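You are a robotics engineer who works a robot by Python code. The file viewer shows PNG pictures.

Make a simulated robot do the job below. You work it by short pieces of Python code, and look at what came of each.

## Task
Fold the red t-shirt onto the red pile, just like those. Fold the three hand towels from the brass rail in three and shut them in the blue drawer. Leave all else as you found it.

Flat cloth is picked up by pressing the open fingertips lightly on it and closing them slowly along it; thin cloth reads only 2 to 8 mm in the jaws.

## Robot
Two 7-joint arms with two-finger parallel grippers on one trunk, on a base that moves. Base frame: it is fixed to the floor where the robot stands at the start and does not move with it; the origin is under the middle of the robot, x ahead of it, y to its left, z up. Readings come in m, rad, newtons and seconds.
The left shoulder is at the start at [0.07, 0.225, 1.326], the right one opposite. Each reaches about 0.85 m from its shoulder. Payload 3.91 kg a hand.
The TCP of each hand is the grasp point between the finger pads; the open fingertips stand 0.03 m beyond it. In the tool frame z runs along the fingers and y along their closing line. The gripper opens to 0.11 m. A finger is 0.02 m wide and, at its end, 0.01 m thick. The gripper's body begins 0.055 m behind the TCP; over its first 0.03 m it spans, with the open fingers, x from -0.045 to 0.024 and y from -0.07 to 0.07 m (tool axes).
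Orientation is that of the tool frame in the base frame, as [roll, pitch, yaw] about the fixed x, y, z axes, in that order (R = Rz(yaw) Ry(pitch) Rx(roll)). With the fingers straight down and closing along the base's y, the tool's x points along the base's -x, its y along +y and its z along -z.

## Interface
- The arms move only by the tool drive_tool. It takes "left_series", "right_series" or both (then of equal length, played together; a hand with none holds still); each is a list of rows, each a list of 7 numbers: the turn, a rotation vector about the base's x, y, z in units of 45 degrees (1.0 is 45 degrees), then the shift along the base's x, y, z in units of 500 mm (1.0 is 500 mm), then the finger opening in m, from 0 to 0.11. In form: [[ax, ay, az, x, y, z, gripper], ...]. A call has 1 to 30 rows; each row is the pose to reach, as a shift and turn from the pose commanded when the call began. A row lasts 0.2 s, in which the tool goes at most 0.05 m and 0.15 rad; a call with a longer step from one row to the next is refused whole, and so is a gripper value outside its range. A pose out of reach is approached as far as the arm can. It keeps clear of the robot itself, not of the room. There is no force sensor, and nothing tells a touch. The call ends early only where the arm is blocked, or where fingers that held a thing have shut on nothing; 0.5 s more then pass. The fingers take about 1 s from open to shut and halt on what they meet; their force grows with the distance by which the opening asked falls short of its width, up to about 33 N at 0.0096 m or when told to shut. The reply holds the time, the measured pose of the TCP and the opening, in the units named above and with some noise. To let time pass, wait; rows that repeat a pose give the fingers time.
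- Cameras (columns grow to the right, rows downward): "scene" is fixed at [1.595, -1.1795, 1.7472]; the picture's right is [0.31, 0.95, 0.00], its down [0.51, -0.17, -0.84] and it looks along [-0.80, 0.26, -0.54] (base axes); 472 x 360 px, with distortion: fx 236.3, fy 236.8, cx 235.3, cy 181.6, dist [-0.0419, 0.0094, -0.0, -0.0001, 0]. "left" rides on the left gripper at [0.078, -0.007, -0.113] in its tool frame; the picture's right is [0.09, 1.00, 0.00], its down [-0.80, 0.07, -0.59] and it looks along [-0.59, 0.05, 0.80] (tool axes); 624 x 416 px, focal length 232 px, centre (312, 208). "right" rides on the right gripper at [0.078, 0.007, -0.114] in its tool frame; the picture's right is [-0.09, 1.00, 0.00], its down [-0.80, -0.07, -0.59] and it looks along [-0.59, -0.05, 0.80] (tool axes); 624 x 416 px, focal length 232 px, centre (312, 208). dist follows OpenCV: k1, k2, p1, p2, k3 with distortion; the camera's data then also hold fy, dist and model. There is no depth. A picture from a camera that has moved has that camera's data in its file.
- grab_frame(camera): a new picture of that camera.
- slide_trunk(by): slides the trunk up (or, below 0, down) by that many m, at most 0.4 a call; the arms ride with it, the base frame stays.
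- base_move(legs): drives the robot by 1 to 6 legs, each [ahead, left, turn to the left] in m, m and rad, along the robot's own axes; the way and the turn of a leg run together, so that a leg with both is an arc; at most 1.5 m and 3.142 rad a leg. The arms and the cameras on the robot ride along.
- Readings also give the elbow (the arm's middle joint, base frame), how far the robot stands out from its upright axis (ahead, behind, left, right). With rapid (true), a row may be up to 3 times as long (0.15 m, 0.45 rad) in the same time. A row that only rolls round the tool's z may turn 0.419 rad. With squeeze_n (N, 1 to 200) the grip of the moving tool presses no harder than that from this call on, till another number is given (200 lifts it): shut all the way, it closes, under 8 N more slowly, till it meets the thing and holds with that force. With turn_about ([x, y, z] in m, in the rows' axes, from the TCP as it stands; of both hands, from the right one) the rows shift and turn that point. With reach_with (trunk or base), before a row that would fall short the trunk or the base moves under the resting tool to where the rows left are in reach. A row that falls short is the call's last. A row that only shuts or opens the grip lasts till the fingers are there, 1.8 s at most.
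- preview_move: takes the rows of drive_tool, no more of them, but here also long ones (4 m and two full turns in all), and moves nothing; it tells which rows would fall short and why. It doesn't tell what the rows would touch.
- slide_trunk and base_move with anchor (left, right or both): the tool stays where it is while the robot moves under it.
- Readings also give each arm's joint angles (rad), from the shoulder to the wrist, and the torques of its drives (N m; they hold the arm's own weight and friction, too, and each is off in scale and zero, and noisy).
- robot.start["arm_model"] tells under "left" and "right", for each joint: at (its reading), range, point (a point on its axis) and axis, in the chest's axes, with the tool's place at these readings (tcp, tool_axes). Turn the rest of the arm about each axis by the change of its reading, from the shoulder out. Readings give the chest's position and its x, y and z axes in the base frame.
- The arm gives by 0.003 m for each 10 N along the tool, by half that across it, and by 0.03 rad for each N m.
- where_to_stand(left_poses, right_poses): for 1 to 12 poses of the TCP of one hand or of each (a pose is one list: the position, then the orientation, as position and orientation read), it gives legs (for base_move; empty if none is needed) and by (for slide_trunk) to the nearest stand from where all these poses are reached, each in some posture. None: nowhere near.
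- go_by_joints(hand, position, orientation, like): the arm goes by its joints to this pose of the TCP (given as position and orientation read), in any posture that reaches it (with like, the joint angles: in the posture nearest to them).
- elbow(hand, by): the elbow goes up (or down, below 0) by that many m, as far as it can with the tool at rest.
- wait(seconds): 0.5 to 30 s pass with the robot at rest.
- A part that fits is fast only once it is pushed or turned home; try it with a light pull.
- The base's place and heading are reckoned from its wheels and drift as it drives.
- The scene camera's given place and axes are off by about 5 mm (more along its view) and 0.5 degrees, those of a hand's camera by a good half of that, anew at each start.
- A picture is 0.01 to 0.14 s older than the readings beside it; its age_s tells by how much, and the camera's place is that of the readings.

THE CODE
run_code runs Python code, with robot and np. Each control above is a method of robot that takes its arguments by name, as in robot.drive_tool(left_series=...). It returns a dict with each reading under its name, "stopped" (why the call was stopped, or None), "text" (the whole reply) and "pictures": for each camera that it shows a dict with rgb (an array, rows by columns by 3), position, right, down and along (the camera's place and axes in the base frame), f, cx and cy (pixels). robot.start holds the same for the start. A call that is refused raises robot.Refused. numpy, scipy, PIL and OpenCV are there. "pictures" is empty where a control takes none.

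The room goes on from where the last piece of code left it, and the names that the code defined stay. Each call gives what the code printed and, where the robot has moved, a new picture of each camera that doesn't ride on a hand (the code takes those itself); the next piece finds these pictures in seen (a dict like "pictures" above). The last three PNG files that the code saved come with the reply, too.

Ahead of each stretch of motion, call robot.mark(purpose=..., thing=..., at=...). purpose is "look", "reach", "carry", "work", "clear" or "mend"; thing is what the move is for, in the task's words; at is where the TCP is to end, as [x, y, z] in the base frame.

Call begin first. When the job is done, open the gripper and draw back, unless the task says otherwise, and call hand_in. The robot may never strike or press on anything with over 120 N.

Request:
begin()

```text
The code runs in /workdir/runs/start0.
t: 0.0
left_position: [0.3305, 0.3497, 0.8412]
left_orientation: [-3.14, -0.002, 3.142]
left_finger_gap: 0.1101
left_joint angles: [-0.236, -0.185, 0.565, 1.922, -0.466, -1.628, -0.127]
left_joint torques: [3.22, 1.82, -0.97, 9.76, 0.04, -0.09, -0.13]
left_elbow: [0.017, 0.18, 1.033]
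right_position: [0.3747, 0.0166, 0.9121]
right_orientation: [-3.14, -0.002, -3.142]
right_finger_gap: 0.1101
right_joint angles: [0.051, -0.016, -0.698, 1.791, 0.077, -1.84, 0.625]
right_joint torques: [8.69, -5.62, 0.24, 8.7, -0.05, -0.09, 0.01]
right_elbow: [0.1, -0.208, 1.027]
trunk travel left (down, up): [-0.821, 0.119]
robot x, y, heading: [0.0043, -0.0, 0.002]
stands out: [0.43, 0.26, 0.42, 0.29]
chest position: [0.0029, 0.0013, 1.3256]
chest axes: [[1.0, 0.0, -0.0022], [0.0, 1.0, -0.001], [0.0022, 0.001, 1.0]]
at 0 s; pictures: scene
```

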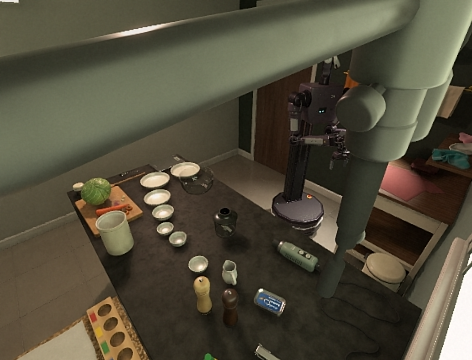

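```python
from PIL import Image
import cv2, json
def save(p,name,scale=1):
    im=Image.fromarray(p['rgb'])
    if scale!=1: im=im.resize((int(im.width*scale),int(im.height*scale)),Image.LANCZOS)
    im.save(name)
print(robot.start.keys())
print(robot.start['arm_model'])
for c in ['scene','left','right']:
    r=robot.grab_frame(camera=c)
    p=r['pictures'][c]
    print({k:v for k,v in p.items() if k!='rgb'})
    save(p,c+'.png',3 if c=='scene' else 2)
```

```text
dict_keys(['stopped', 'text', 't', 'left_position', 'left_orientation', 'left_finger_gap', 'left_joint angles', 'left_joint torques', 'left_elbow', 'right_position', 'right_orientation', 'right_finger_gap', 'right_joint angles', 'right_joint torques', 'right_elbow', 'trunk travel left (down, up)', 'robot x, y, heading', 'stands out', 'chest position', 'chest axes', 'pictures', 'arm_model'])
{'left': {'at': [-0.23562, -0.18588, 0.56618, 1.92091, -0.466, -1.62839, -0.12689], 'range': [[-1.15192, 2.96706], [-0.40143, 2.56563], [-2.56563, 2.56563], [0.03491, 2.51327], [-1.46608, 1.46608], [-2.00713, 2.00713], [-3.00197, 3.00197]], 'point': [[0.0671, 0.1537, 0.0005], [0.0671, 0.2237, 0.0006], [0.0466, 0.2072, -0.0855], [0.0148, 0.1791, -0.2922], [0.2519, 0.3384, -0.2966], [0.3262, 0.3479, -0.292], [0.3264, 0.348, -0.347]], 'axis': [[0.0, -1.0, -0.001], [0.9729, 0.0002, -0.2313], [0.2274, 0.1839, 0.9563], [0.5579, -0.8295, 0.0269], [-0.0602, -0.0082, 0.9982], [0.1265, -0.992, -0.0005], [-0.0032, -0.0009, 1.0]], 'slides': [False, False, False, False, False, False, False], 'tcp': [0.3268, 0.3481, -0.482], 'tool_axes': [[-1.0, 0.0, -0.0032], [0.0, 1.0, 0.0009], [0.0032, 0.0009, -1.0]]}, 'right': {'at': [0.05009, -0.01518, -0.69866, 1.79053, 0.07662, -1.8394, 0.62448], 'range': [[-1.15192, 2.96706], [-0.40143, 2.56563],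 [-2.56563, 2.56563], [0.03491, 2.51327], [-1.46608, 1.46608], [-2.00713, 2.00713], [-3.00197, 3.00197]], 'point': [[0.0671, -0.1563, 0.0002], [0.0671, -0.2263, 0.0001], [0.0718, -0.2248, -0.0897], [0.098, -0.2086, -0.2984], [0.3117, -0.0276, -0.2417], [0.3703, 0.0147, -0.2216], [0.3704, 0.0147, -0.2766]], 'axis': [[0.0, -1.0, -0.001], [-0.9986, 0.0, -0.0522], [0.0522, 0.0161, -0.9985], [0.643, -0.7656, 0.0213], [0.2175, 0.1559, -0.9635], [0.5849, -0.8111, 0.0008], [0.0023, 0.0007, -1.0]], 'slides': [False, False, False, False, False, False, False], 'tcp': [0.3707, 0.0148, -0.4116], 'tool_axes': [[-1.0, -0.0002, -0.0023], [-0.0002, 1.0, 0.0007], [0.0023, 0.0007, -1.0]]}}
{'position': array([ 1.595 , -1.1795,  1.7472]), 'right': array([0.3117, 0.9502, 0.    ]), 'down': array([ 0.5119, -0.1679, -0.8425]), 'along': array([-0.8005,  0.2626, -0.5387]), 'f': 236.3, 'cx': 235.3, 'cy': 181.6, 'fy': 236.8, 'dist': array([-0.0419,  0.0094, -0.    , -0.0001,  0.    ]), 'model': 'radial', 'age_s': 0.071}
{'position': array([0.2527, 0.343 , 0.9545]), 'right': array([-0.0886,  0.996 , -0.0019]), 'down': array([0.8018, 0.0725, 0.5932]), 'along': array([ 0.591 ,  0.051 , -0.8051]), 'f': 231.8, 'cx': 312.0, 'cy': 208.0, 'age_s': 0.045}
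{'position': array([0.2969, 0.0237, 1.0256]), 'right': array([ 0.0871,  0.9962, -0.0023]), 'down': array([ 0.8025, -0.0688,  0.5926]), 'along': array([ 0.5902, -0.0534, -0.8055]), 'f': 231.8, 'cx': 312.0, 'cy': 208.0, 'age_s': 0.044}
at 0 s; pictures: scene.png, left.png, right.png
```

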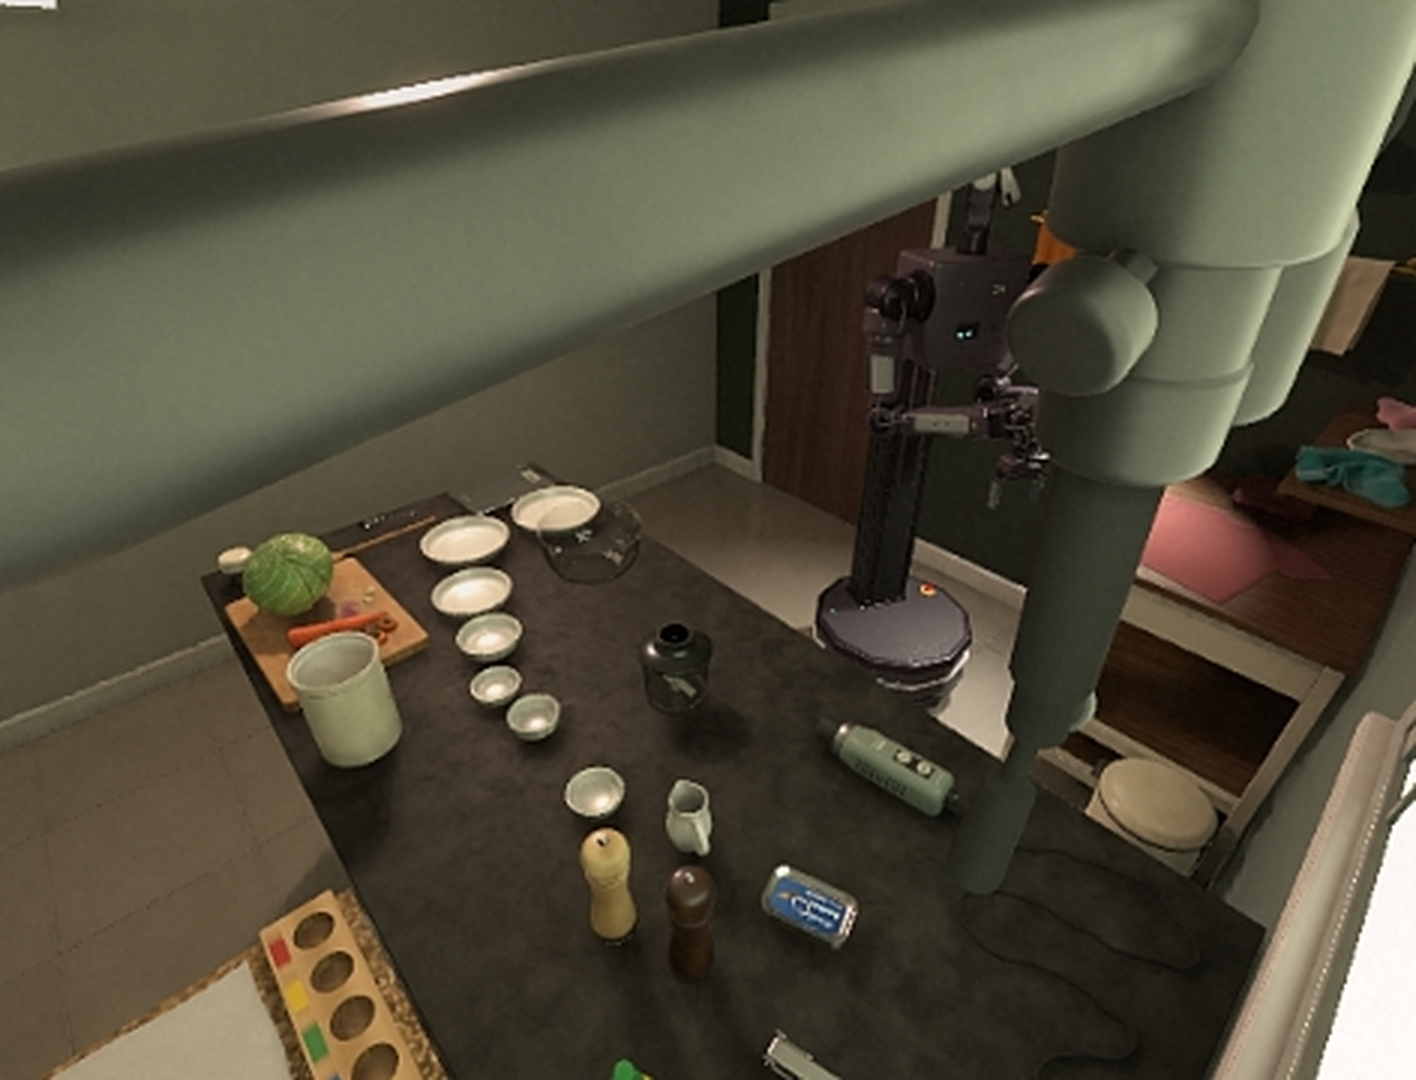

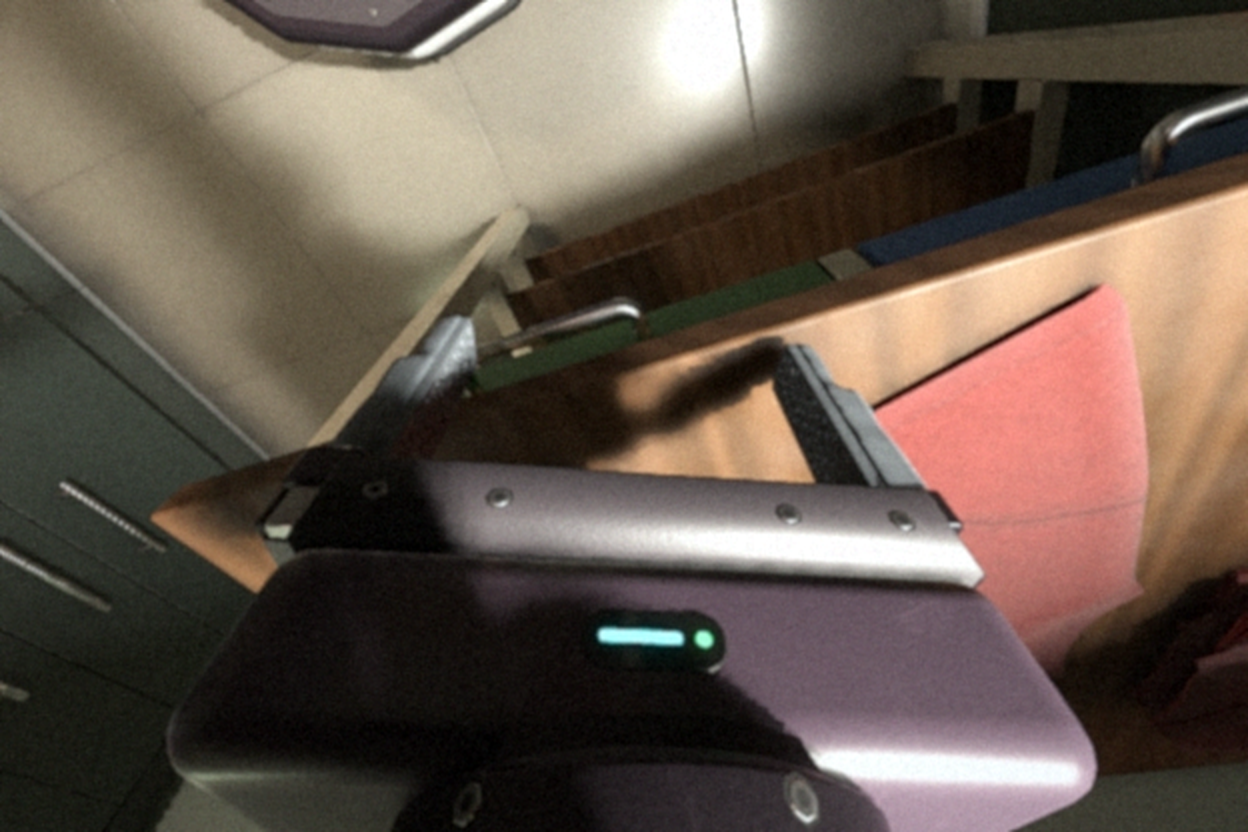

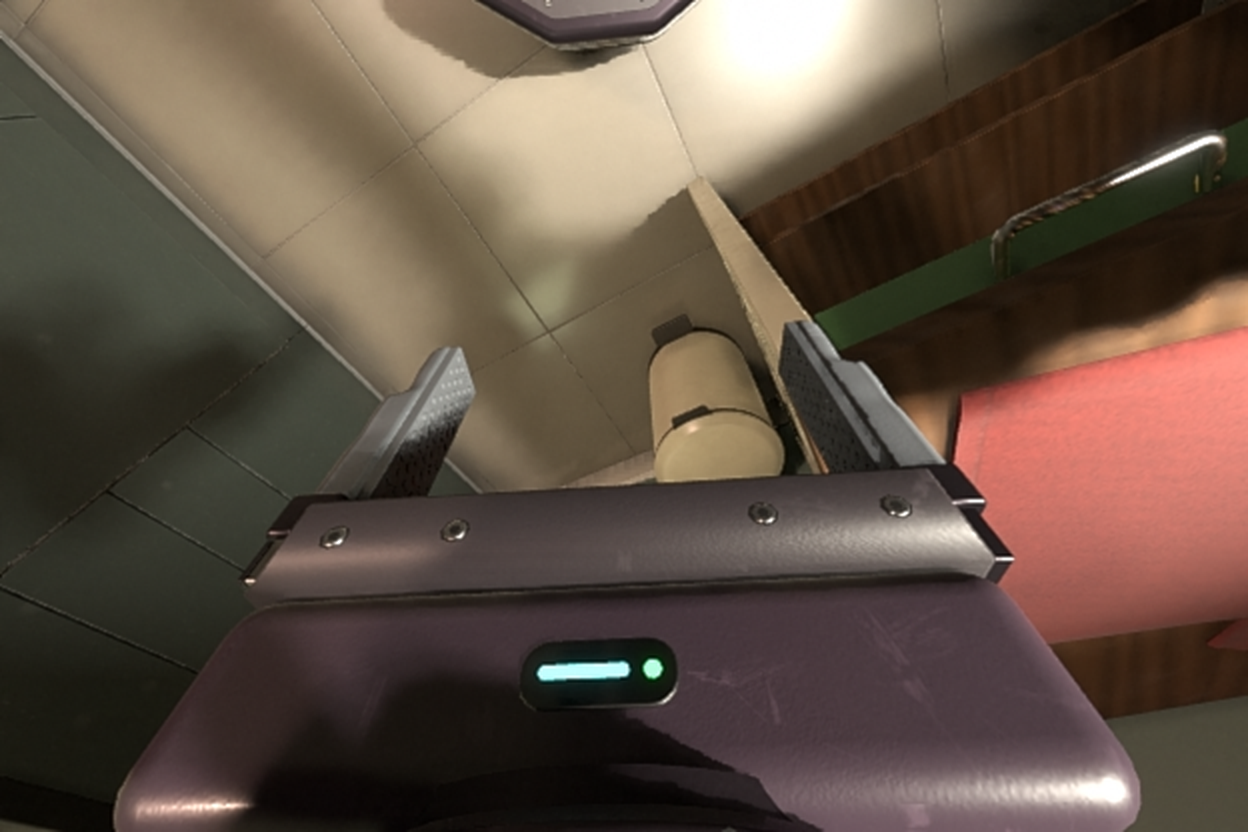

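```python
from scipy.spatial.transform import Rotation as Rot
np.set_printoptions(precision=4,suppress=True,linewidth=150)
PICS={}
def grab(c,name=None):
    p=robot.grab_frame(camera=c)['pictures'][c]
    if name: PICS[name]=p
    return p
def ray(p,u,v):
    fy=p.get('fy',p['f'])
    if 'dist' in p:
        K=np.array([[p['f'],0,p['cx']],[0,fy,p['cy']],[0,0,1]])
        x,y=cv2.undistortPoints(np.array([[[u,v]]],float),K,np.array(p['dist']))[0,0]
    else:
        x=(u-p['cx'])/p['f']; y=(v-p['cy'])/fy
    d=np.array(p['along'])+x*np.array(p['right'])+y*np.array(p['down'])
    return d/np.linalg.norm(d)
def onz(p,u,v,z):
    d=ray(p,u,v); o=np.array(p['position']); return o+d*(z-o[2])/d[2]
def onplane(p,u,v,p0,n):
    d=ray(p,u,v); o=np.array(p['position']); n=np.array(n); return o+d*((np.array(p0)-o)@n)/(d@n)
def proj(p,X):
    X=np.asarray(X,float)-np.array(p['position'])
    z=X@np.array(p['along']); x=X@np.array(p['right'])/z; y=X@np.array(p['down'])/z
    if 'dist' in p:
        k=p['dist']; r2=x*x+y*y; s=1+k[0]*r2+k[1]*r2*r2
        x=x*s;y=y*s
    u=p['cx']+p['f']*x; v=p['cy']+p.get('fy',p['f'])*y
    u=np.where(z>0.01,u,-1e4); v=np.where(z>0.01,v,-1e4)
    return np.stack([u,v],-1)
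def tri(obs):
    A=np.zeros((3,3));b=np.zeros(3)
    for p,u,v in obs:
        d=ray(p,u,v);M=np.eye(3)-np.outer(d,d);A+=M;b+=M@np.array(p['position'])
    X=np.linalg.solve(A,b)
    return X,[np.round(proj(p,X)-[u,v],1) for p,u,v in obs]
def avg(c,n=6,name=None):
    ps=[grab(c) for i in range(n)]
    p=dict(ps[-1]); p['rgb']=np.mean([q['rgb'].astype(float) for q in ps],0).round().astype(np.uint8)
    if name: PICS[name]=p
    return p
S0=avg('scene',6,'S0');L0=avg('left',4,'L0');R0=avg('right',4,'R0')
def gam(a,g): return (255*(a/255.)**g).astype(np.uint8)
im=Image.fromarray(gam(S0['rgb'][40:320,300:472],0.65)).resize((172*5,280*5),Image.LANCZOS); im.save('a.png')
# green handle ends
print(tri([(L0,640/2,335/2),(R0,1210/2,190/2)]))
print(tri([(L0,520/2,210/2),(R0,697/2,180/2)]))
print(robot.grab_frame(camera='left')['t'])
```

```text
(array([0.3757, 0.3632, 0.7207]), [array([0.6, 6.3]), array([-0.4, -6.2])])
(array([ 0.4839,  0.1553, -0.0237]), [array([-0.1, -0.5]), array([0.1, 0.5])])
Traceback (most recent call last):
  File "code2", line 48, in <module>
    print(robot.grab_frame(camera='left')['t'])
          ~~~~~~~~~~~~~~~~~~~~~~~~~~~~~~~^^^^^
KeyError: 't'
at 0 s; pictures: a.png
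```

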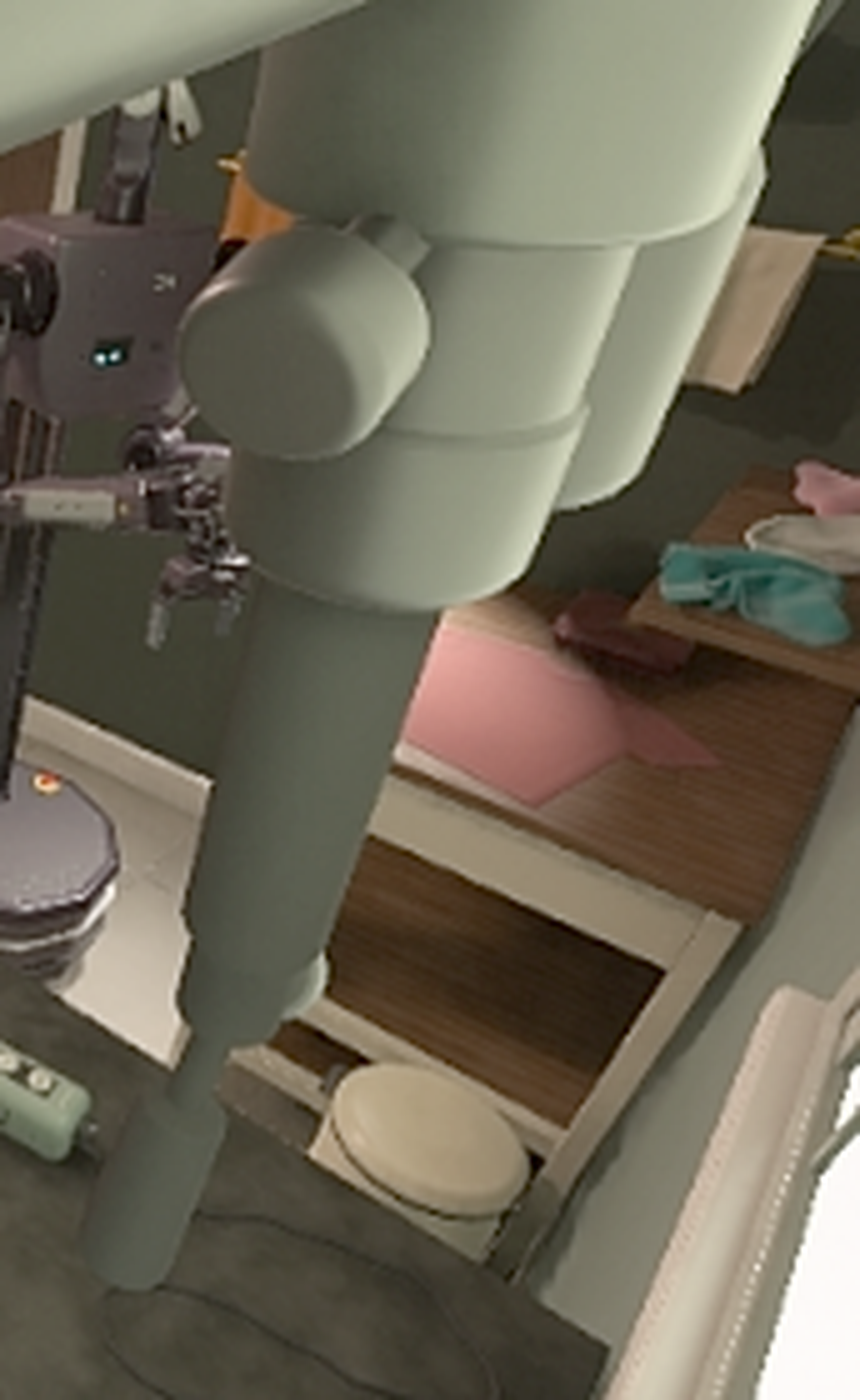

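```python
def sc(x,y): return (S0,300+(x+.5)/5-.5,40+(y+.5)/5-.5)
print('shirt hem corner',tri([sc(533,806),(R0,962/2,395/2)]))
print('sleeve tip',tri([sc(720,762),(R0,1208/2,645/2)]))
print('table corner',tri([(L0,152/2,517/2),(R0,822/2,472/2)]))
print('tile',tri([(L0,202/2,110/2),(R0,415/2,143/2)]))
for z in [0.74,0.78,0.8]:
    print(z,[onz(L0,u/2,v/2,z) for u,v in [(152,517),(460,398),(1247,170),(1105,285),(1143,595)]], onz(R0,962/2,395/2,z),onz(*sc(745,922),z))
def ortho(p,z,x0,x1,y0,y1,res=0.002,Rz=0,grid=0.1,g=0.7):
    # x up, y left
    xs=np.arange(x1,x0,-res); ys=np.arange(y1,y0,-res)
    X,Y=np.meshgrid(xs,ys,indexing='ij')
    P=np.stack([X,Y,np.full_like(X,z)],-1)
    uv=proj(p,P).astype(np.float32)
    im=cv2.remap(gam(p['rgb'],g),uv[...,0],uv[...,1],cv2.INTER_CUBIC)
    im=np.ascontiguousarray(im)
    if grid:
        ov=im.copy()
        for x in np.arange(np.ceil(x0/grid)*grid,x1,grid):
            r=int(round((x1-x)/res)); cv2.line(ov,(0,r),(im.shape[1],r),(0,255,255),1)
        for y in np.arange(np.ceil(y0/grid)*grid,y1,grid):
            c=int(round((y1-y)/res)); cv2.line(ov,(c,0),(c,im.shape[0]),(0,255,255),1)
        im=cv2.addWeighted(ov,0.25,im,0.75,0)
        for x in np.arange(np.ceil(x0/grid)*grid,x1,grid):
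            r=int(round((x1-x)/res)); cv2.putText(im,'%.2f'%x,(2,r-2),0,0.4,(255,255,0),1)
        for y in np.arange(np.ceil(y0/grid)*grid,y1,grid):
            c=int(round((y1-y)/res)); cv2.putText(im,'%.2f'%y,(c+2,12),0,0.4,(255,255,0),1)
    return im
Image.fromarray(ortho(S0,0.78,-0.2,1.3,-0.2,1.5)).save('a.png')
Image.fromarray(ortho(L0,0.78,-0.2,1.3,-0.2,1.5)).save('b.png')
Image.fromarray(ortho(R0,0.78,-0.2,1.3,-0.2,1.5)).save('c.png')
```

```text
shirt hem corner (array([0.6509, 0.4341, 0.6305]), [array([-9.6,  5.2]), array([33.1, 20.5])])
sleeve tip (array([0.8105, 0.5837, 0.8071]), [array([-2.5,  3.2]), array([19.2, 11.5])])
table corner (array([0.4743, 0.1187, 0.8109]), [array([-3.3, 24.7]), array([ -5. , -20.7])])
tile (array([ 0.3687, -0.3963, -0.0232]), [array([-0.1, -0.2]), array([0.1, 0.2])])
0.74 [array([0.5251, 0.0415, 0.74  ]), array([0.406 , 0.2642, 0.74  ]), array([0.2616, 0.6012, 0.74  ]), array([0.3127, 0.5771, 0.74  ]), array([0.55 , 0.786, 0.74 ])] [0.5083 0.2552 0.74  ] [0.9918 0.4398 0.74  ]
0.78 [array([0.4743, 0.0977, 0.78  ]), array([0.3774, 0.2789, 0.78  ]), array([0.2599, 0.553 , 0.78  ]), array([0.3015, 0.5335, 0.78  ]), array([0.4946, 0.7034, 0.78  ])] [0.4787 0.2228 0.78  ] [1.0157 0.3755 0.78  ]
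0.8 [array([0.4489, 0.1258, 0.8   ]), array([0.3631, 0.2862, 0.8   ]), array([0.2591, 0.529 , 0.8   ]), array([0.2959, 0.5116, 0.8   ]), array([0.4668, 0.6621, 0.8   ])] [0.4639 0.2066 0.8   ] [1.0277 0.3434 0.8   ]
at 0 s; pictures: a.png, b.png, c.png
```

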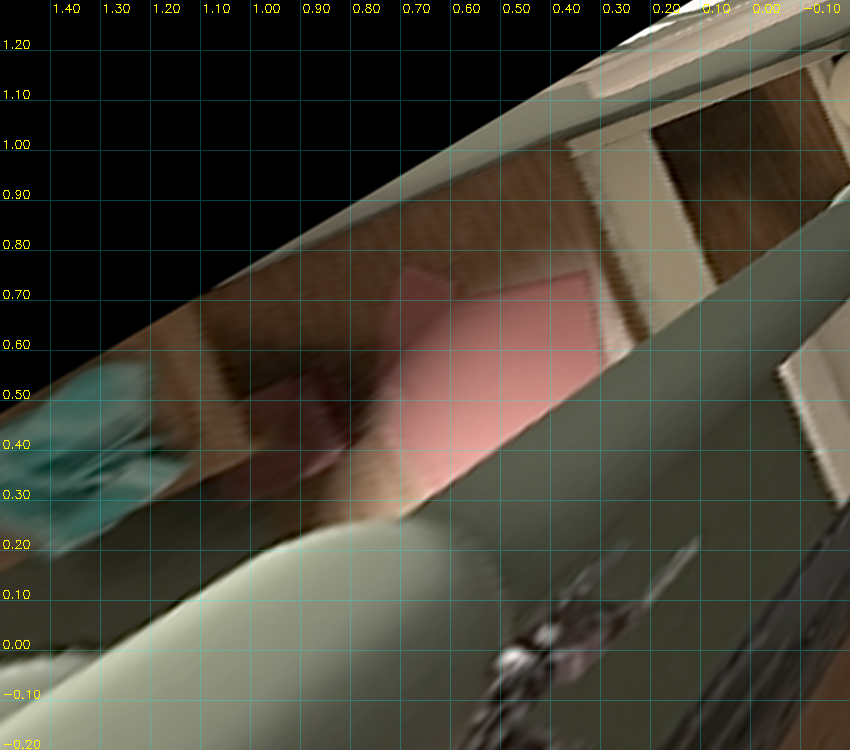

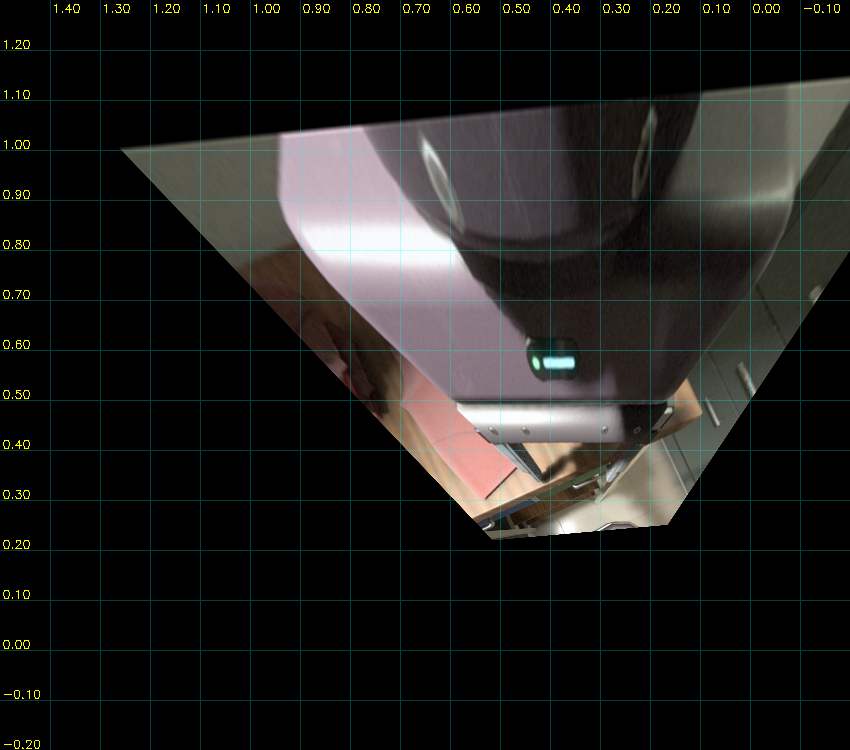

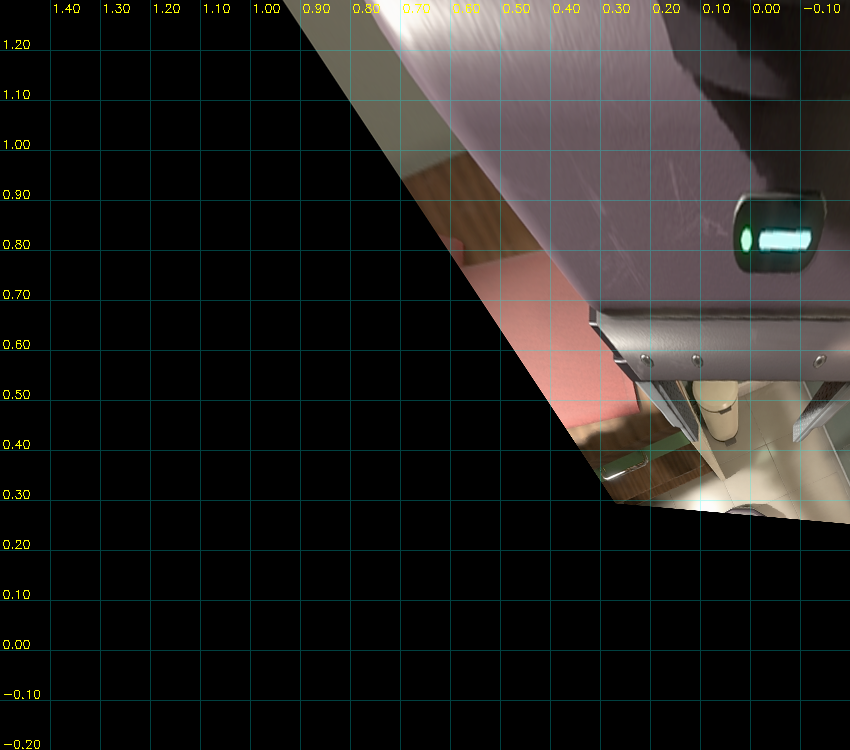

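```python
a=onz(*sc(20,735),0); b=onz(*sc(190,812),0); print(a,b,np.degrees(np.arctan2(*(b-a)[[1,0]])))
th=np.radians(25); nT=np.array([np.cos(th),np.sin(th),0]); tT=np.array([-np.sin(th),np.cos(th),0])
print(a@tT,b@tT, onz(S0,716/3,462/3,0), onz(S0,755/3,478/3,0)@tT)
for off in [0.85,0.9,0.95,1.0]:
  print(off)
  for pt in [(228,165),(855,247),(822,238),(740,390),(250,170)]:
    X=onplane(*sc(*pt),tT*off,tT); print(pt,X, X@nT)
print('counter', [ (onz(R0,u/2,v/2,0.0)) for u,v in [(0,30),(480,490)]])

ST=dict(robot.start)
CMD={}
def upd(r):
    for k,v in r.items():
        if k not in('pictures','arm_model'): ST[k]=v
def meas(h): return np.array(ST[h+'_position'],float),Rot.from_euler('xyz',ST[h+'_orientation'])
def sync(hs=('left','right')):
    for h in hs:
        p,R=meas(h); g=CMD[h][2] if h in CMD else 0.11
        CMD[h]=[p,R,g]
sync()
DOWN=Rot.from_matrix(np.array([[-1,0,0],[0,1,0],[0,0,-1.]]))
def ori(yaw=0,pitch=0,roll=0):
    # degrees; pitch>0: fingers tip toward the yaw direction; roll>0: fingers tip to the left of it
    return Rot.from_euler('z',yaw,degrees=True)*Rot.from_euler('y',-pitch,degrees=True)*Rot.from_euler('x',roll,degrees=True)*DOWN
print(ori(0,30).as_matrix()[:,2],ori(0,0,30).as_matrix()[:,2])
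def row(h,p,R,g):
    p0,R0_,_=CMD[h]
    return list((R*R0_.inv()).as_rotvec()/(np.pi/4))+list((np.array(p)-p0)/0.5)+[float(g)]
def prev(**kw):
    a={h+'_series':[row(h,p,R,0.11) for p,R in v] for h,v in kw.items()}
    print(robot.preview_move(**a)['text'])
prev(right=[([0.36,0.15,1.22],ori(25,0))],left=[([0.22,0.42,1.25],ori(80,40))])
```

```text
[-0.6001  0.499   0.    ] [-0.1754  0.7129  0.    ] 26.7353303593534
0.7058784374583754 0.7202787867195789 [-1.7997 -0.0064  0.    ] 0.7726929912818246
0.85
(228, 165) [-0.5211  0.6949  1.4052] -0.17859770010551138
(855, 247) [0.3939 1.1216 1.4034] 0.8309830782400823
(822, 238) [0.3547 1.1033 1.41  ] 0.7876855677773841
(740, 390) [0.3436 1.0981 1.1664] 0.775520949788886
(250, 170) [-0.4783  0.7148  1.4011] -0.13137509705199477
0.9
(228, 165) [-0.5619  0.731   1.3986] -0.2003032855062588
(855, 247) [0.3707 1.1659 1.3967] 0.8287444233987831
(822, 238) [0.3307 1.1473 1.4035] 0.7846120420197076
(740, 390) [0.3195 1.142  1.1552] 0.7722128635297185
(250, 170) [-0.5183  0.7514  1.3944] -0.15217012714682077
0.95
(228, 165) [-0.6027  0.7672  1.392 ] -0.22200887090700647
(855, 247) [0.3476 1.2103 1.3901] 0.8265057685574839
(822, 238) [0.3068 1.1913 1.397 ] 0.7815385162620312
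(740, 390) [0.2954 1.1859 1.144 ] 0.7689047772705511
(250, 170) [-0.5582  0.7879  1.3877] -0.17296515724164654
1.0
(228, 165) [-0.6435  0.8033  1.3855] -0.24371445630775393
(855, 247) [0.3244 1.2547 1.3835] 0.8242671137161849
(822, 238) [0.2829 1.2353 1.3905] 0.7784649905043546
(740, 390) [0.2712 1.2299 1.1328] 0.7655966910113834
(250, 170) [-0.5982  0.8244  1.3811] -0.19376018733647257
counter [array([ 0.1424, -1.0345,  0.    ]), array([ 1.2951, -0.5161,  0.    ])]
[ 0.5    0.    -0.866] [ 0.     0.5   -0.866]
left hand would fall short: row 1 (row 1: the arm would meet the robot's body; short by 0.361 m and 1.292 rad; no clear posture reaches the last pose from here; it does with the base -0.1 m ahead and 0.0 to the left; it does with the tool turned by [-0.524, 0.087, 0.0] rad about the base axes; with reach_with the robot looks for a place from which the rows are in reach)
right hand would fall short: row 1 (row 1: joint 6 at its end (1 is at the shoulder); short by 0.264 m and 0.332 rad; another posture of the arm reaches the last pose; with reach_with the robot looks for a place from which the rows are in reach)
at 0 s; pictures: scene
```

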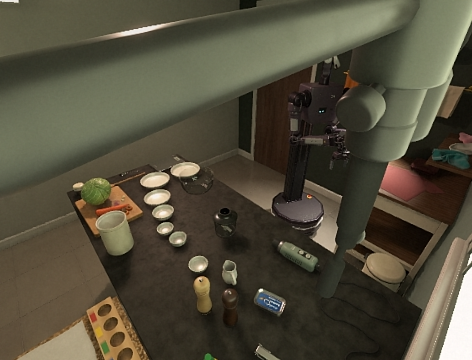

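```python
from scipy.spatial.transform import Slerp
def path(h,wps,step=0.04,astep=0.13,start=None):
    # wps: list of (p,R,g[,step]) ; returns list of poses
    p0,R0_,g0=start or CMD[h]; out=[]
    for w in wps:
        p,R,g=w[:3]; st=w[3] if len(w)>3 else step
        p=p0 if p is None else np.array(p,float); R=R0_ if R is None else R; g=g0 if g is None else g
        rv=(R*R0_.inv()).as_rotvec()
        n=max(1,int(np.ceil(max(np.linalg.norm(p-p0)/st,np.linalg.norm(rv)/astep)-1e-6)))
        for i in range(1,n+1):
            s=i/n; out.append((p0+(p-p0)*s,Rot.from_rotvec(rv*s)*R0_,g0+(g-g0)*s))
        p0,R0_,g0=p,R,g
    return out
def resamp(h,ps,n):
    if len(ps)==n: return ps
    al=[tuple(CMD[h])]+ps; ts=np.linspace(0,1,len(al)); sl=Slerp(ts,Rot.concatenate([a[1] for a in al]))
    P=np.array([a[0] for a in al]); G=np.array([a[2] for a in al]); out=[]
    for s in np.linspace(0,1,n+1)[1:]:
        out.append((np.array([np.interp(s,ts,P[:,k]) for k in range(3)]),sl(s),float(np.interp(s,ts,G))))
    return out
def status(hs=('left','right')):
    for h in hs:
        p,R=meas(h)
        print(h,'p',p,'err mm',np.round((p-CMD[h][0])*1000,1),'ang',np.round((R*CMD[h][1].inv()).as_rotvec(),3),'gap',ST[h+'_finger_gap'],'elb',ST[h+'_elbow'],'\n    q',ST[h+'_joint angles'],'tau',ST[h+'_joint torques'])
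    print('t',ST['t'],'base',ST['robot x, y, heading'],'chest',ST['chest position'],'out',ST['stands out'])
def play(dry=False,quiet=False,opts={},**kw):
    n=max(len(v) for v in kw.values())
    kw={h:resamp(h,v,n) for h,v in kw.items()}
    if dry:
        idx=np.unique(np.linspace(0,n-1,min(n,30)).round().astype(int))
        t=robot.preview_move(**{h+'_series':[row(h,*v[i]) for i in idx] for h,v in kw.items()})['text']
        print(n,'rows:',t); return t
    k=int(np.ceil(n/30)); cuts=np.linspace(0,n,k+1).round().astype(int)
    for a,b in zip(cuts[:-1],cuts[1:]):
        r=robot.drive_tool(**{h+'_series':[row(h,*x) for x in v[a:b]] for h,v in kw.items()},**opts)
        upd(r)
        for h,v in kw.items(): CMD[h]=list(v[b-1])
        bad=r['stopped'] or any(np.linalg.norm(meas(h)[0]-CMD[h][0])>0.02 for h in kw)
        if bad:
            print('STOPPED',r['stopped'],'\n',r['text']); status(); sync(list(kw)); raise RuntimeError('stopped')
    if not quiet: status(list(kw))
    return r
def go(dry=False,quiet=False,opts={},step=0.04,astep=0.13,**kw):
    return play(dry=dry,quiet=quiet,opts=opts,**{h:path(h,v,step,astep) for h,v in kw.items()})
go(dry=True,left=[([0.42,0.22,1.15],ori(0,15),0.11)],right=[([0.42,-0.15,1.15],ori(0,15),0.11)])
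go(dry=True,left=[([0.42,0.22,1.2],ori(0,15),0.11)],right=[([0.42,-0.15,1.2],ori(0,15),0.11)])
```

```text
9 rows: left hand would fall short: row 2, 3, 4, 5, 6, 7, 8, 9 (row 2: the arm would meet the robot's body; short by 0.006 m and 0.0 rad; another posture of the arm reaches the last pose; with reach_with the robot looks for a place from which the rows are in reach)
right hand would fall short: row 4, 5, 6, 7, 8, 9 (row 4: the arm would meet the robot's body; short by 0.029 m and 0.017 rad; another posture of the arm reaches the last pose; with reach_with the robot looks for a place from which the rows are in reach)
10 rows: left hand would fall short: row 2, 3, 4, 5, 6, 7, 8, 9, 10 (row 2: the arm would meet the robot's body; short by 0.01 m and 0.0 rad; another posture of the arm reaches the last pose; with reach_with the robot looks for a place from which the rows are in reach)
right hand would fall short: row 3, 4, 5, 6, 7, 8, 9, 10 (row 3: joint 6 at its end (1 is at the shoulder); short by 0.006 m and 0.0 rad; another posture of the arm reaches the last pose; with reach_with the robot looks for a place from which the rows are in reach)
at 0 s; pictures: scene
```

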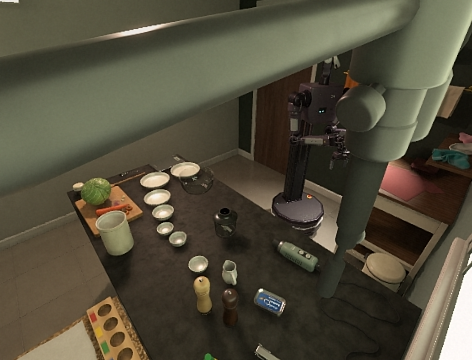

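```python
AM=robot.start['arm_model']
def fk(h,q,chest=None,full=False):
    m=AM[h]; R=np.eye(3); t=np.zeros(3); pts=[]
    for i in range(7):
        a=np.array(m['axis'][i]); a=a/np.linalg.norm(a); p=np.array(m['point'][i])
        pts.append(R@p+t)
        Ri=Rot.from_rotvec(a*(q[i]-m['at'][i])).as_matrix()
        t=R@(p-Ri@p)+t; R=R@Ri
    P=R@np.array(m['tcp'])+t; Rt=R@np.array(m['tool_axes']).T
    c,C=chest if chest is not None else (np.array(ST['chest position']),np.array(ST['chest axes']).T)
    if full: return c+C@P,C@Rt,[c+C@x for x in pts]
    return c+C@P,C@Rt
print(fk('left',ST['left_joint angles'],full=True))
for pit in [20,30,40]:
  for x,z in [(0.45,1.05),(0.5,1.1),(0.55,1.15)]:
    print(pit,x,z)
    go(dry=True,left=[([x,0.25,z],ori(0,pit),0.11)],right=[([x,-0.15,z],ori(0,pit),0.11)])
```

```text
(array([0.329 , 0.349 , 0.8429]), array([[-1.    ,  0.0014,  0.0021],
       [ 0.0014,  1.    ,  0.0011],
       [-0.0021,  0.0011, -1.    ]]), [array([0.07  , 0.155 , 1.3258]), array([0.07  , 0.225 , 1.3258]), array([0.0493, 0.2085, 1.2398]), array([0.0169, 0.1803, 1.0332]), array([0.2543, 0.3393, 1.0285]), array([0.3286, 0.3487, 1.0329]), array([0.3287, 0.3489, 0.9779])])
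20 0.45 1.05
7 rows: left hand would fall short: row 3, 4, 5, 6, 7 (row 3: the arm would meet the robot's body; short by 0.009 m and 0.017 rad; another posture of the arm reaches the last pose; with reach_with the robot looks for a place from which the rows are in reach)
right hand would fall short: row 6, 7 (row 6: the arm would meet the robot's body; short by 0.022 m and 0.035 rad; another posture of the arm reaches the last pose; with reach_with the robot looks for a place from which the rows are in reach)
20 0.5 1.1
9 rows: left hand would fall short: row 3, 4, 5, 6, 7, 8, 9 (row 3: the arm would meet the robot's body; short by 0.012 m and 0.017 rad; another posture of the arm reaches the last pose; with reach_with the robot looks for a place from which the rows are in reach)
right hand would fall short: row 6, 7, 8, 9 (row 6: the arm would meet the robot's body; short by 0.021 m and 0.017 rad; another posture of the arm reaches the last pose; with reach_with the robot looks for a place from which the rows are in reach)
20 0.55 1.15
10 rows: left hand would fall short: row 3, 4, 5, 6, 7, 8, 9, 10 (row 3: the arm would meet the robot's body; short by 0.029 m and 0.035 rad; another posture of the arm reaches the last pose; with reach_with the robot looks for a place from which the rows are in reach)
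right hand would fall short: row 5, 6, 7, 8, 9, 10 (row 5: the arm would meet the robot's body; short by 0.023 m and 0.017 rad; another posture of the arm reaches the last pose; with reach_with the robot looks for a place from which the rows are in reach)
30 0.45 1.05
7 rows: left hand would fall short: row 6, 7 (row 6: the arm would meet the robot's body; short by 0.013 m and 0.017 rad; another posture of the arm reaches the last pose; with reach_with the robot looks for a place from which the rows are in reach)
30 0.5 1.1
9 rows: left hand would fall short: row 5, 6, 7, 8, 9 (row 5: the arm would meet the robot's body; short by 0.036 m and 0.052 rad; another posture of the arm reaches the last pose; with reach_with the robot looks for a place from which the rows are in reach)
right hand would fall short: row 8, 9 (row 8: the arm would meet the robot's body; short by 0.008 m and 0.017 rad; another posture of the arm reaches the last pose; with reach_with the robot looks for a place from which the rows are in reach)
30 0.55 1.15
10 rows: left hand would fall short: row 4, 5, 6, 7, 8, 9, 10 (row 4: the arm would meet the robot's body; short by 0.038 m and 0.052 rad; another posture of the arm reaches the last pose; with reach_with the robot looks for a place from which the rows are in reach)
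right hand would fall short: row 7, 8, 9, 10 (row 7: the arm would meet the robot's body; short by 0.023 m and 0.035 rad; another posture of the arm reaches the last pose; with reach_with the robot looks for a place from which the rows are in reach)
40 0.45 1.05
7 rows: every row is in reach
40 0.5 1.1
9 rows: every row is in reach
40 0.55 1.15
10 rows: left hand would fall short: row 5, 6, 7, 8, 9, 10 (row 5: the arm would meet the robot's body; short by 0.01 m and 0.017 rad; another posture of the arm reaches the last pose; with reach_with the robot looks for a place from which the rows are in reach)
at 0 s; pictures: scene
```

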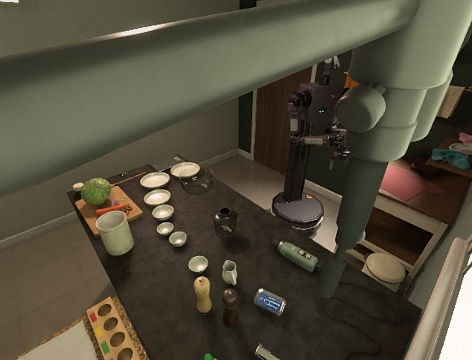

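```python
for p,R in [([0.50,-0.22,1.15],ori(70,10,-30)),([0.50,-0.2,1.18],ori(70,10,-35)),([0.50,-0.2,1.15],ori(60,15,-25))]:
    go(dry=True,right=[(p,R,0.11)])
for p,R in [([0.50,0.2,1.1],ori(70,10,-30)),([0.50,0.15,1.15],ori(70,10,-35)),([0.5,0.15,1.15],ori(80,15,-35)),([0.5,0.3,1.15],ori(-70,0,35))]:
    go(dry=True,left=[(p,R,0.11)])
```

```text
10 rows: right hand would fall short: row 3, 4, 5, 6, 7, 8, 9, 10 (row 3: the arm would meet the robot's body; short by 0.036 m and 0.122 rad; another posture of the arm reaches the last pose; with reach_with the robot looks for a place from which the rows are in reach)
11 rows: right hand would fall short: row 3, 4, 5, 6, 7, 8, 9, 10, 11 (row 3: the arm would meet the robot's body; short by 0.021 m and 0.07 rad; another posture of the arm reaches the last pose; with reach_with the robot looks for a place from which the rows are in reach)
9 rows: right hand would fall short: row 3, 4, 5, 6, 7, 8, 9 (row 3: the arm would meet the robot's body; short by 0.037 m and 0.122 rad; another posture of the arm reaches the last pose; with reach_with the robot looks for a place from which the rows are in reach)
10 rows: left hand would fall short: row 3, 4, 5, 6, 7, 8, 9, 10 (row 3: the arm would meet the robot's body; short by 0.034 m and 0.122 rad; another posture of the arm reaches the last pose; with reach_with the robot looks for a place from which the rows are in reach)
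11 rows: left hand would fall short: row 2, 3, 4, 5, 6, 7, 8, 9, 10, 11 (row 2: the arm would meet the robot's body; short by 0.012 m and 0.035 rad; another posture of the arm reaches the last pose; with reach_with the robot looks for a place from which the rows are in reach)
12 rows: left hand would fall short: row 3, 4, 5, 6, 7, 8, 9, 10, 11, 12 (row 3: the arm would meet the robot's body; short by 0.034 m and 0.122 rad; another posture of the arm reaches the last pose; with reach_with the robot looks for a place from which the rows are in reach)
11 rows: every row is in reach
at 0 s; pictures: scene
```

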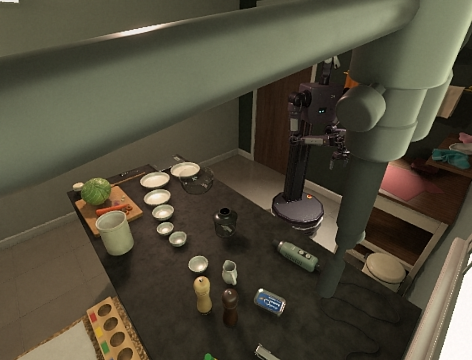

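```python
def curve(h,wps,step=0.04,astep=0.13,smooth=2):
    # polyline through wps with rounded corners, resampled evenly
    fine=[tuple(CMD[h])]+path(h,wps,step/6,astep/6)
    P=np.array([a[0] for a in fine]);G=np.array([a[2] for a in fine]);Q=np.array([a[1].as_quat() for a in fine])
    for i in range(1,len(Q)):
        if Q[i]@Q[i-1]<0: Q[i]*=-1
    A=np.c_[P,Q,G]
    from scipy.ndimage import gaussian_filter1d
    k=min(len(A)-1,int(smooth*12))
    Ap=np.r_[2*A[0]-A[k:0:-1],A,2*A[-1]-A[-2:-k-2:-1]]
    A=gaussian_filter1d(Ap,smooth*3,axis=0,mode='nearest')[k:-k]; A[0]=np.r_[P[0],Q[0],G[0]];A[-1]=np.r_[P[-1],Q[-1],G[-1]]
    n=int(np.ceil((len(A)-1)/6)); out=[]
    for s in np.linspace(0,len(A)-1,n+1)[1:]:
        a=np.array([np.interp(s,np.arange(len(A)),A[:,j]) for j in range(8)])
        out.append((a[:3],Rot.from_quat(a[3:7]),float(np.clip(a[7],0,0.11))))
    return out
def flow(dry=False,quiet=False,opts={},step=0.04,astep=0.13,smooth=2,**kw):
    return play(dry=dry,quiet=quiet,opts=opts,**{h:curve(h,v,step,astep,smooth) for h,v in kw.items()})
for p,R in [([0.50,-0.25,1.15],ori(70,10,-30)),([0.50,-0.25,1.15],ori(80,10,-35)),([0.50,-0.25,1.15],ori(90,10,-35)),([0.50,-0.25,1.12],ori(75,20,-35))]:
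    flow(dry=True,right=[([0.48,-0.2,0.93],R,0.11),(p,R,0.11)])
```

```text
16 rows: right hand would fall short: row 13 (row 13: the arm would meet the robot's body; short by 0.004 m and 0.0 rad; another posture of the arm reaches the last pose; with reach_with the robot looks for a place from which the rows are in reach)
17 rows: every row is in reach
19 rows: every row is in reach
16 rows: every row is in reach
at 0 s; pictures: scene
```

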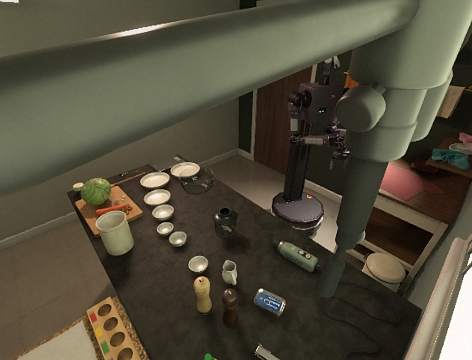

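```python
robot.mark(purpose="look",thing="red t-shirt and red pile",at=[0.5,0.3,1.15])
Rr=ori(80,10,-35)
W=dict(right=[([0.48,-0.2,0.93],Rr,0.11),([0.50,-0.25,1.15],Rr,0.11)],left=[([0.5,0.3,1.15],ori(-70,0,35),0.11)])
t=flow(dry=True,**W)
if 'fall short' not in t:
    flow(**W)
    L1=avg('left',4,'L1');R1=avg('right',4,'R1')
    def show(p,name,scale=2,g=0.75,rot=0):
        a=gam(p['rgb'],g); a=np.rot90(a,rot)
        im=Image.fromarray(a); im.resize((int(im.width*scale),int(im.height*scale)),Image.LANCZOS).save(name)
    show(L1,'a.png');show(R1,'b.png')
```

```text
17 rows: every row is in reach
right p [ 0.4997 -0.2506  1.1509] err mm [-0.3 -0.6  0.9] ang [ 0.001  0.005 -0.003] gap 0.1101 elb [0.198, -0.494, 1.283] 
    q [1.155, 1.161, -0.902, 2.187, -1.475, -0.452, 1.107] tau [13.54, 1.4, 11.43, 0.42, 0.76, -0.76, 0.0]
left p [0.4989 0.2993 1.151 ] err mm [-1.1 -0.7  1. ] ang [ 0.001 -0.002  0.   ] gap 0.1101 elb [0.156, 0.247, 1.039] 
    q [0.223, 0.063, 0.164, 2.25, -0.26, -1.883, -1.166] tau [7.97, 0.72, -0.18, 7.17, 0.2, 0.4, -0.12]
t 5.9 base [0.0043, -0.0, 0.002] chest [0.0044, -0.0008, 1.3259] out [0.57, 0.26, 0.37, 0.57]
at 6 s; pictures: scene, a.png, b.png
```

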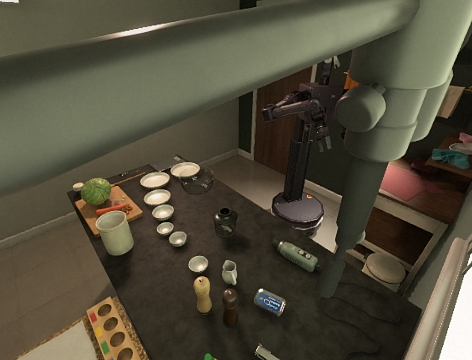

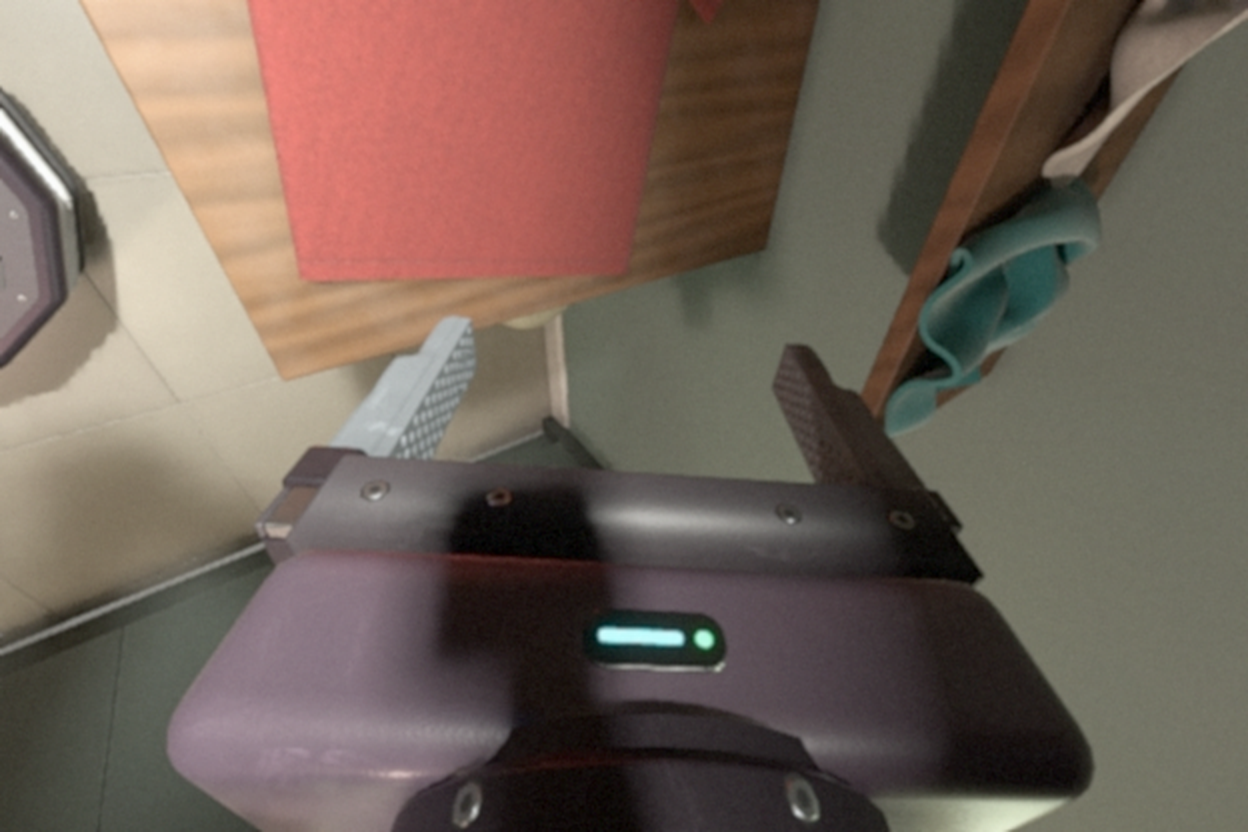

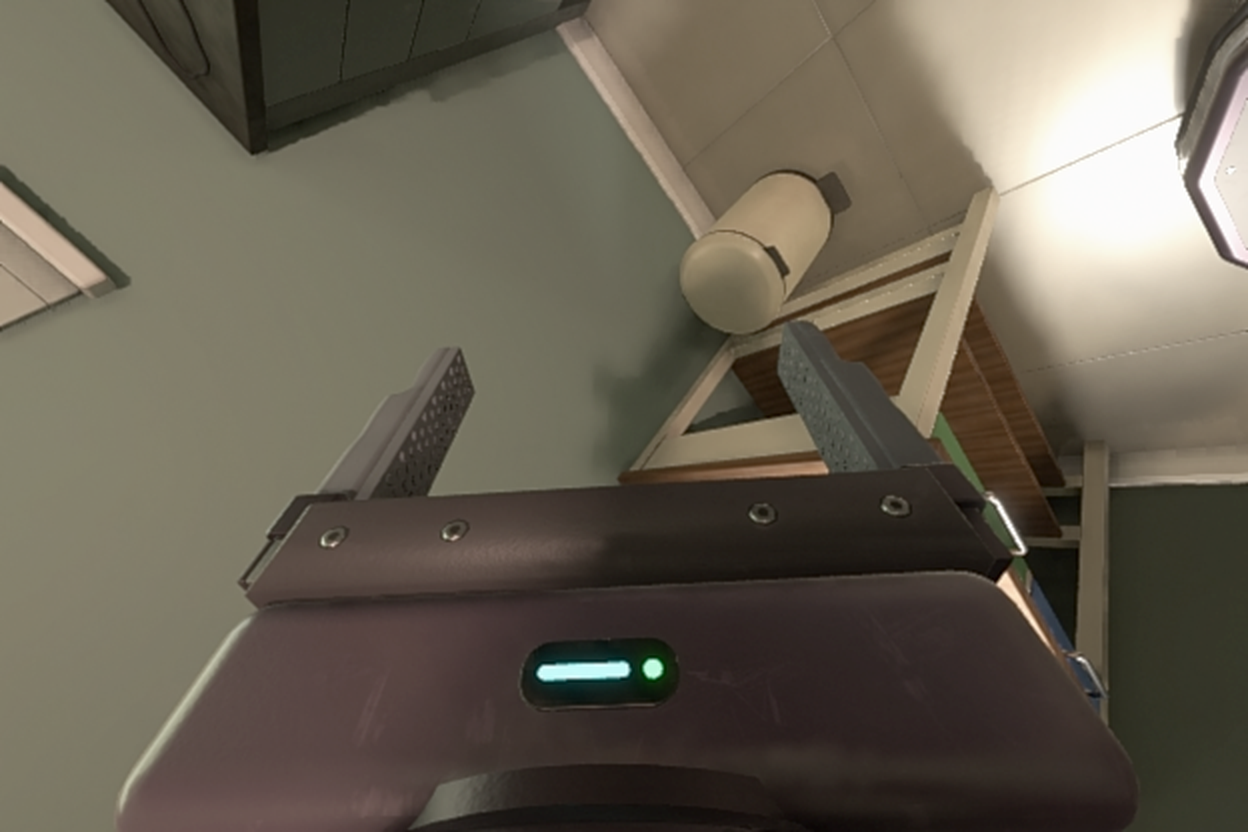

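```python
def T(X): X=np.asarray(X); return np.array([X@nT,X@tT,X[2]])
def ptri(n,obs):
    X,e=tri(obs); print(n,X,'T',T(X),e); return X
ptri('near right corner',[(L1,283/2,380/2),(L0,152/2,517/2)])
ptri('back right corner',[(L1,766/2,248/2),(R1,618/2,482/2),sc(745,922)])
ptri('hem near',[(L1,302/2,280/2),(R0,962/2,395/2)])
ptri('hem far',[(L1,626/2,273/2),sc(533,806)])
ptri('teal tip',[(L1,890/2,430/2),sc(835,642)])
ptri('white tip',[(L1,1047/2,172/2),sc(750,533)])
ptri('left leg foot',[(R1,1097/2,443/2),(L0,910/2,62/2)])
ptri('right leg foot',[(R1,993/2,192/2),(L0,520/2,210/2),(R0,697/2,180/2)])
print('skirting',[T(onz(R1,u/2,v/2,0.0)) for u,v in [(1115,450),(1247,443),(590,20),(700,200)]])
Image.fromarray(ortho(L1,0.78,0.1,1.2,-0.1,1.1,res=0.0015)).save('a.png')
```

```text
near right corner [0.4625 0.1082 0.7891] T [ 0.4649 -0.0974  0.7891] [array([ 0.8, -0.8]), array([-2.4, -0.3])]
back right corner [1.0222 0.3692 0.7956] T [ 1.0825 -0.0974  0.7956] [array([-1.1,  0.6]), array([ 0.7, -1.5]), array([ 1.7, -1. ])]
hem near [0.465  0.2054 0.801 ] T [ 0.5082 -0.0104  0.801 ] [array([-1.1, -0.7]), array([-0.9,  1.3])]
hem far [0.7795 0.2836 0.8081] T [ 0.8263 -0.0724  0.8081] [array([ 1.1, -0.4]), array([-0.4,  0.1])]
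teal tip [0.9712 0.2658 1.1323] T [ 0.9926 -0.1696  1.1323] [array([23.4,  1.4]), array([-8.3,  5.3])]
white tip [0.7685 0.4613 1.1558] T [0.8915 0.0933 1.1558] [array([25.2, -3.3]), array([-2.7,  2.8])]
left leg foot [0.1983 0.7939 0.0248] T [0.5152 0.6358 0.0248] [array([ 0.5, -0. ]), array([-0.1,  0.7])]
right leg foot [ 0.4832  0.1561 -0.0176] T [ 0.5039 -0.0628 -0.0176] [array([ 0.4, -0.4]), array([-0.2, -0.3]), array([0.5, 0.6])]
skirting [array([0.497 , 0.6876, 0.    ]), array([0.2964, 0.6981, 0.    ]), array([ 1.0596, -0.9333,  0.    ]), array([ 1.0847, -0.4202,  0.    ])]
at 6 s; pictures: a.png
```

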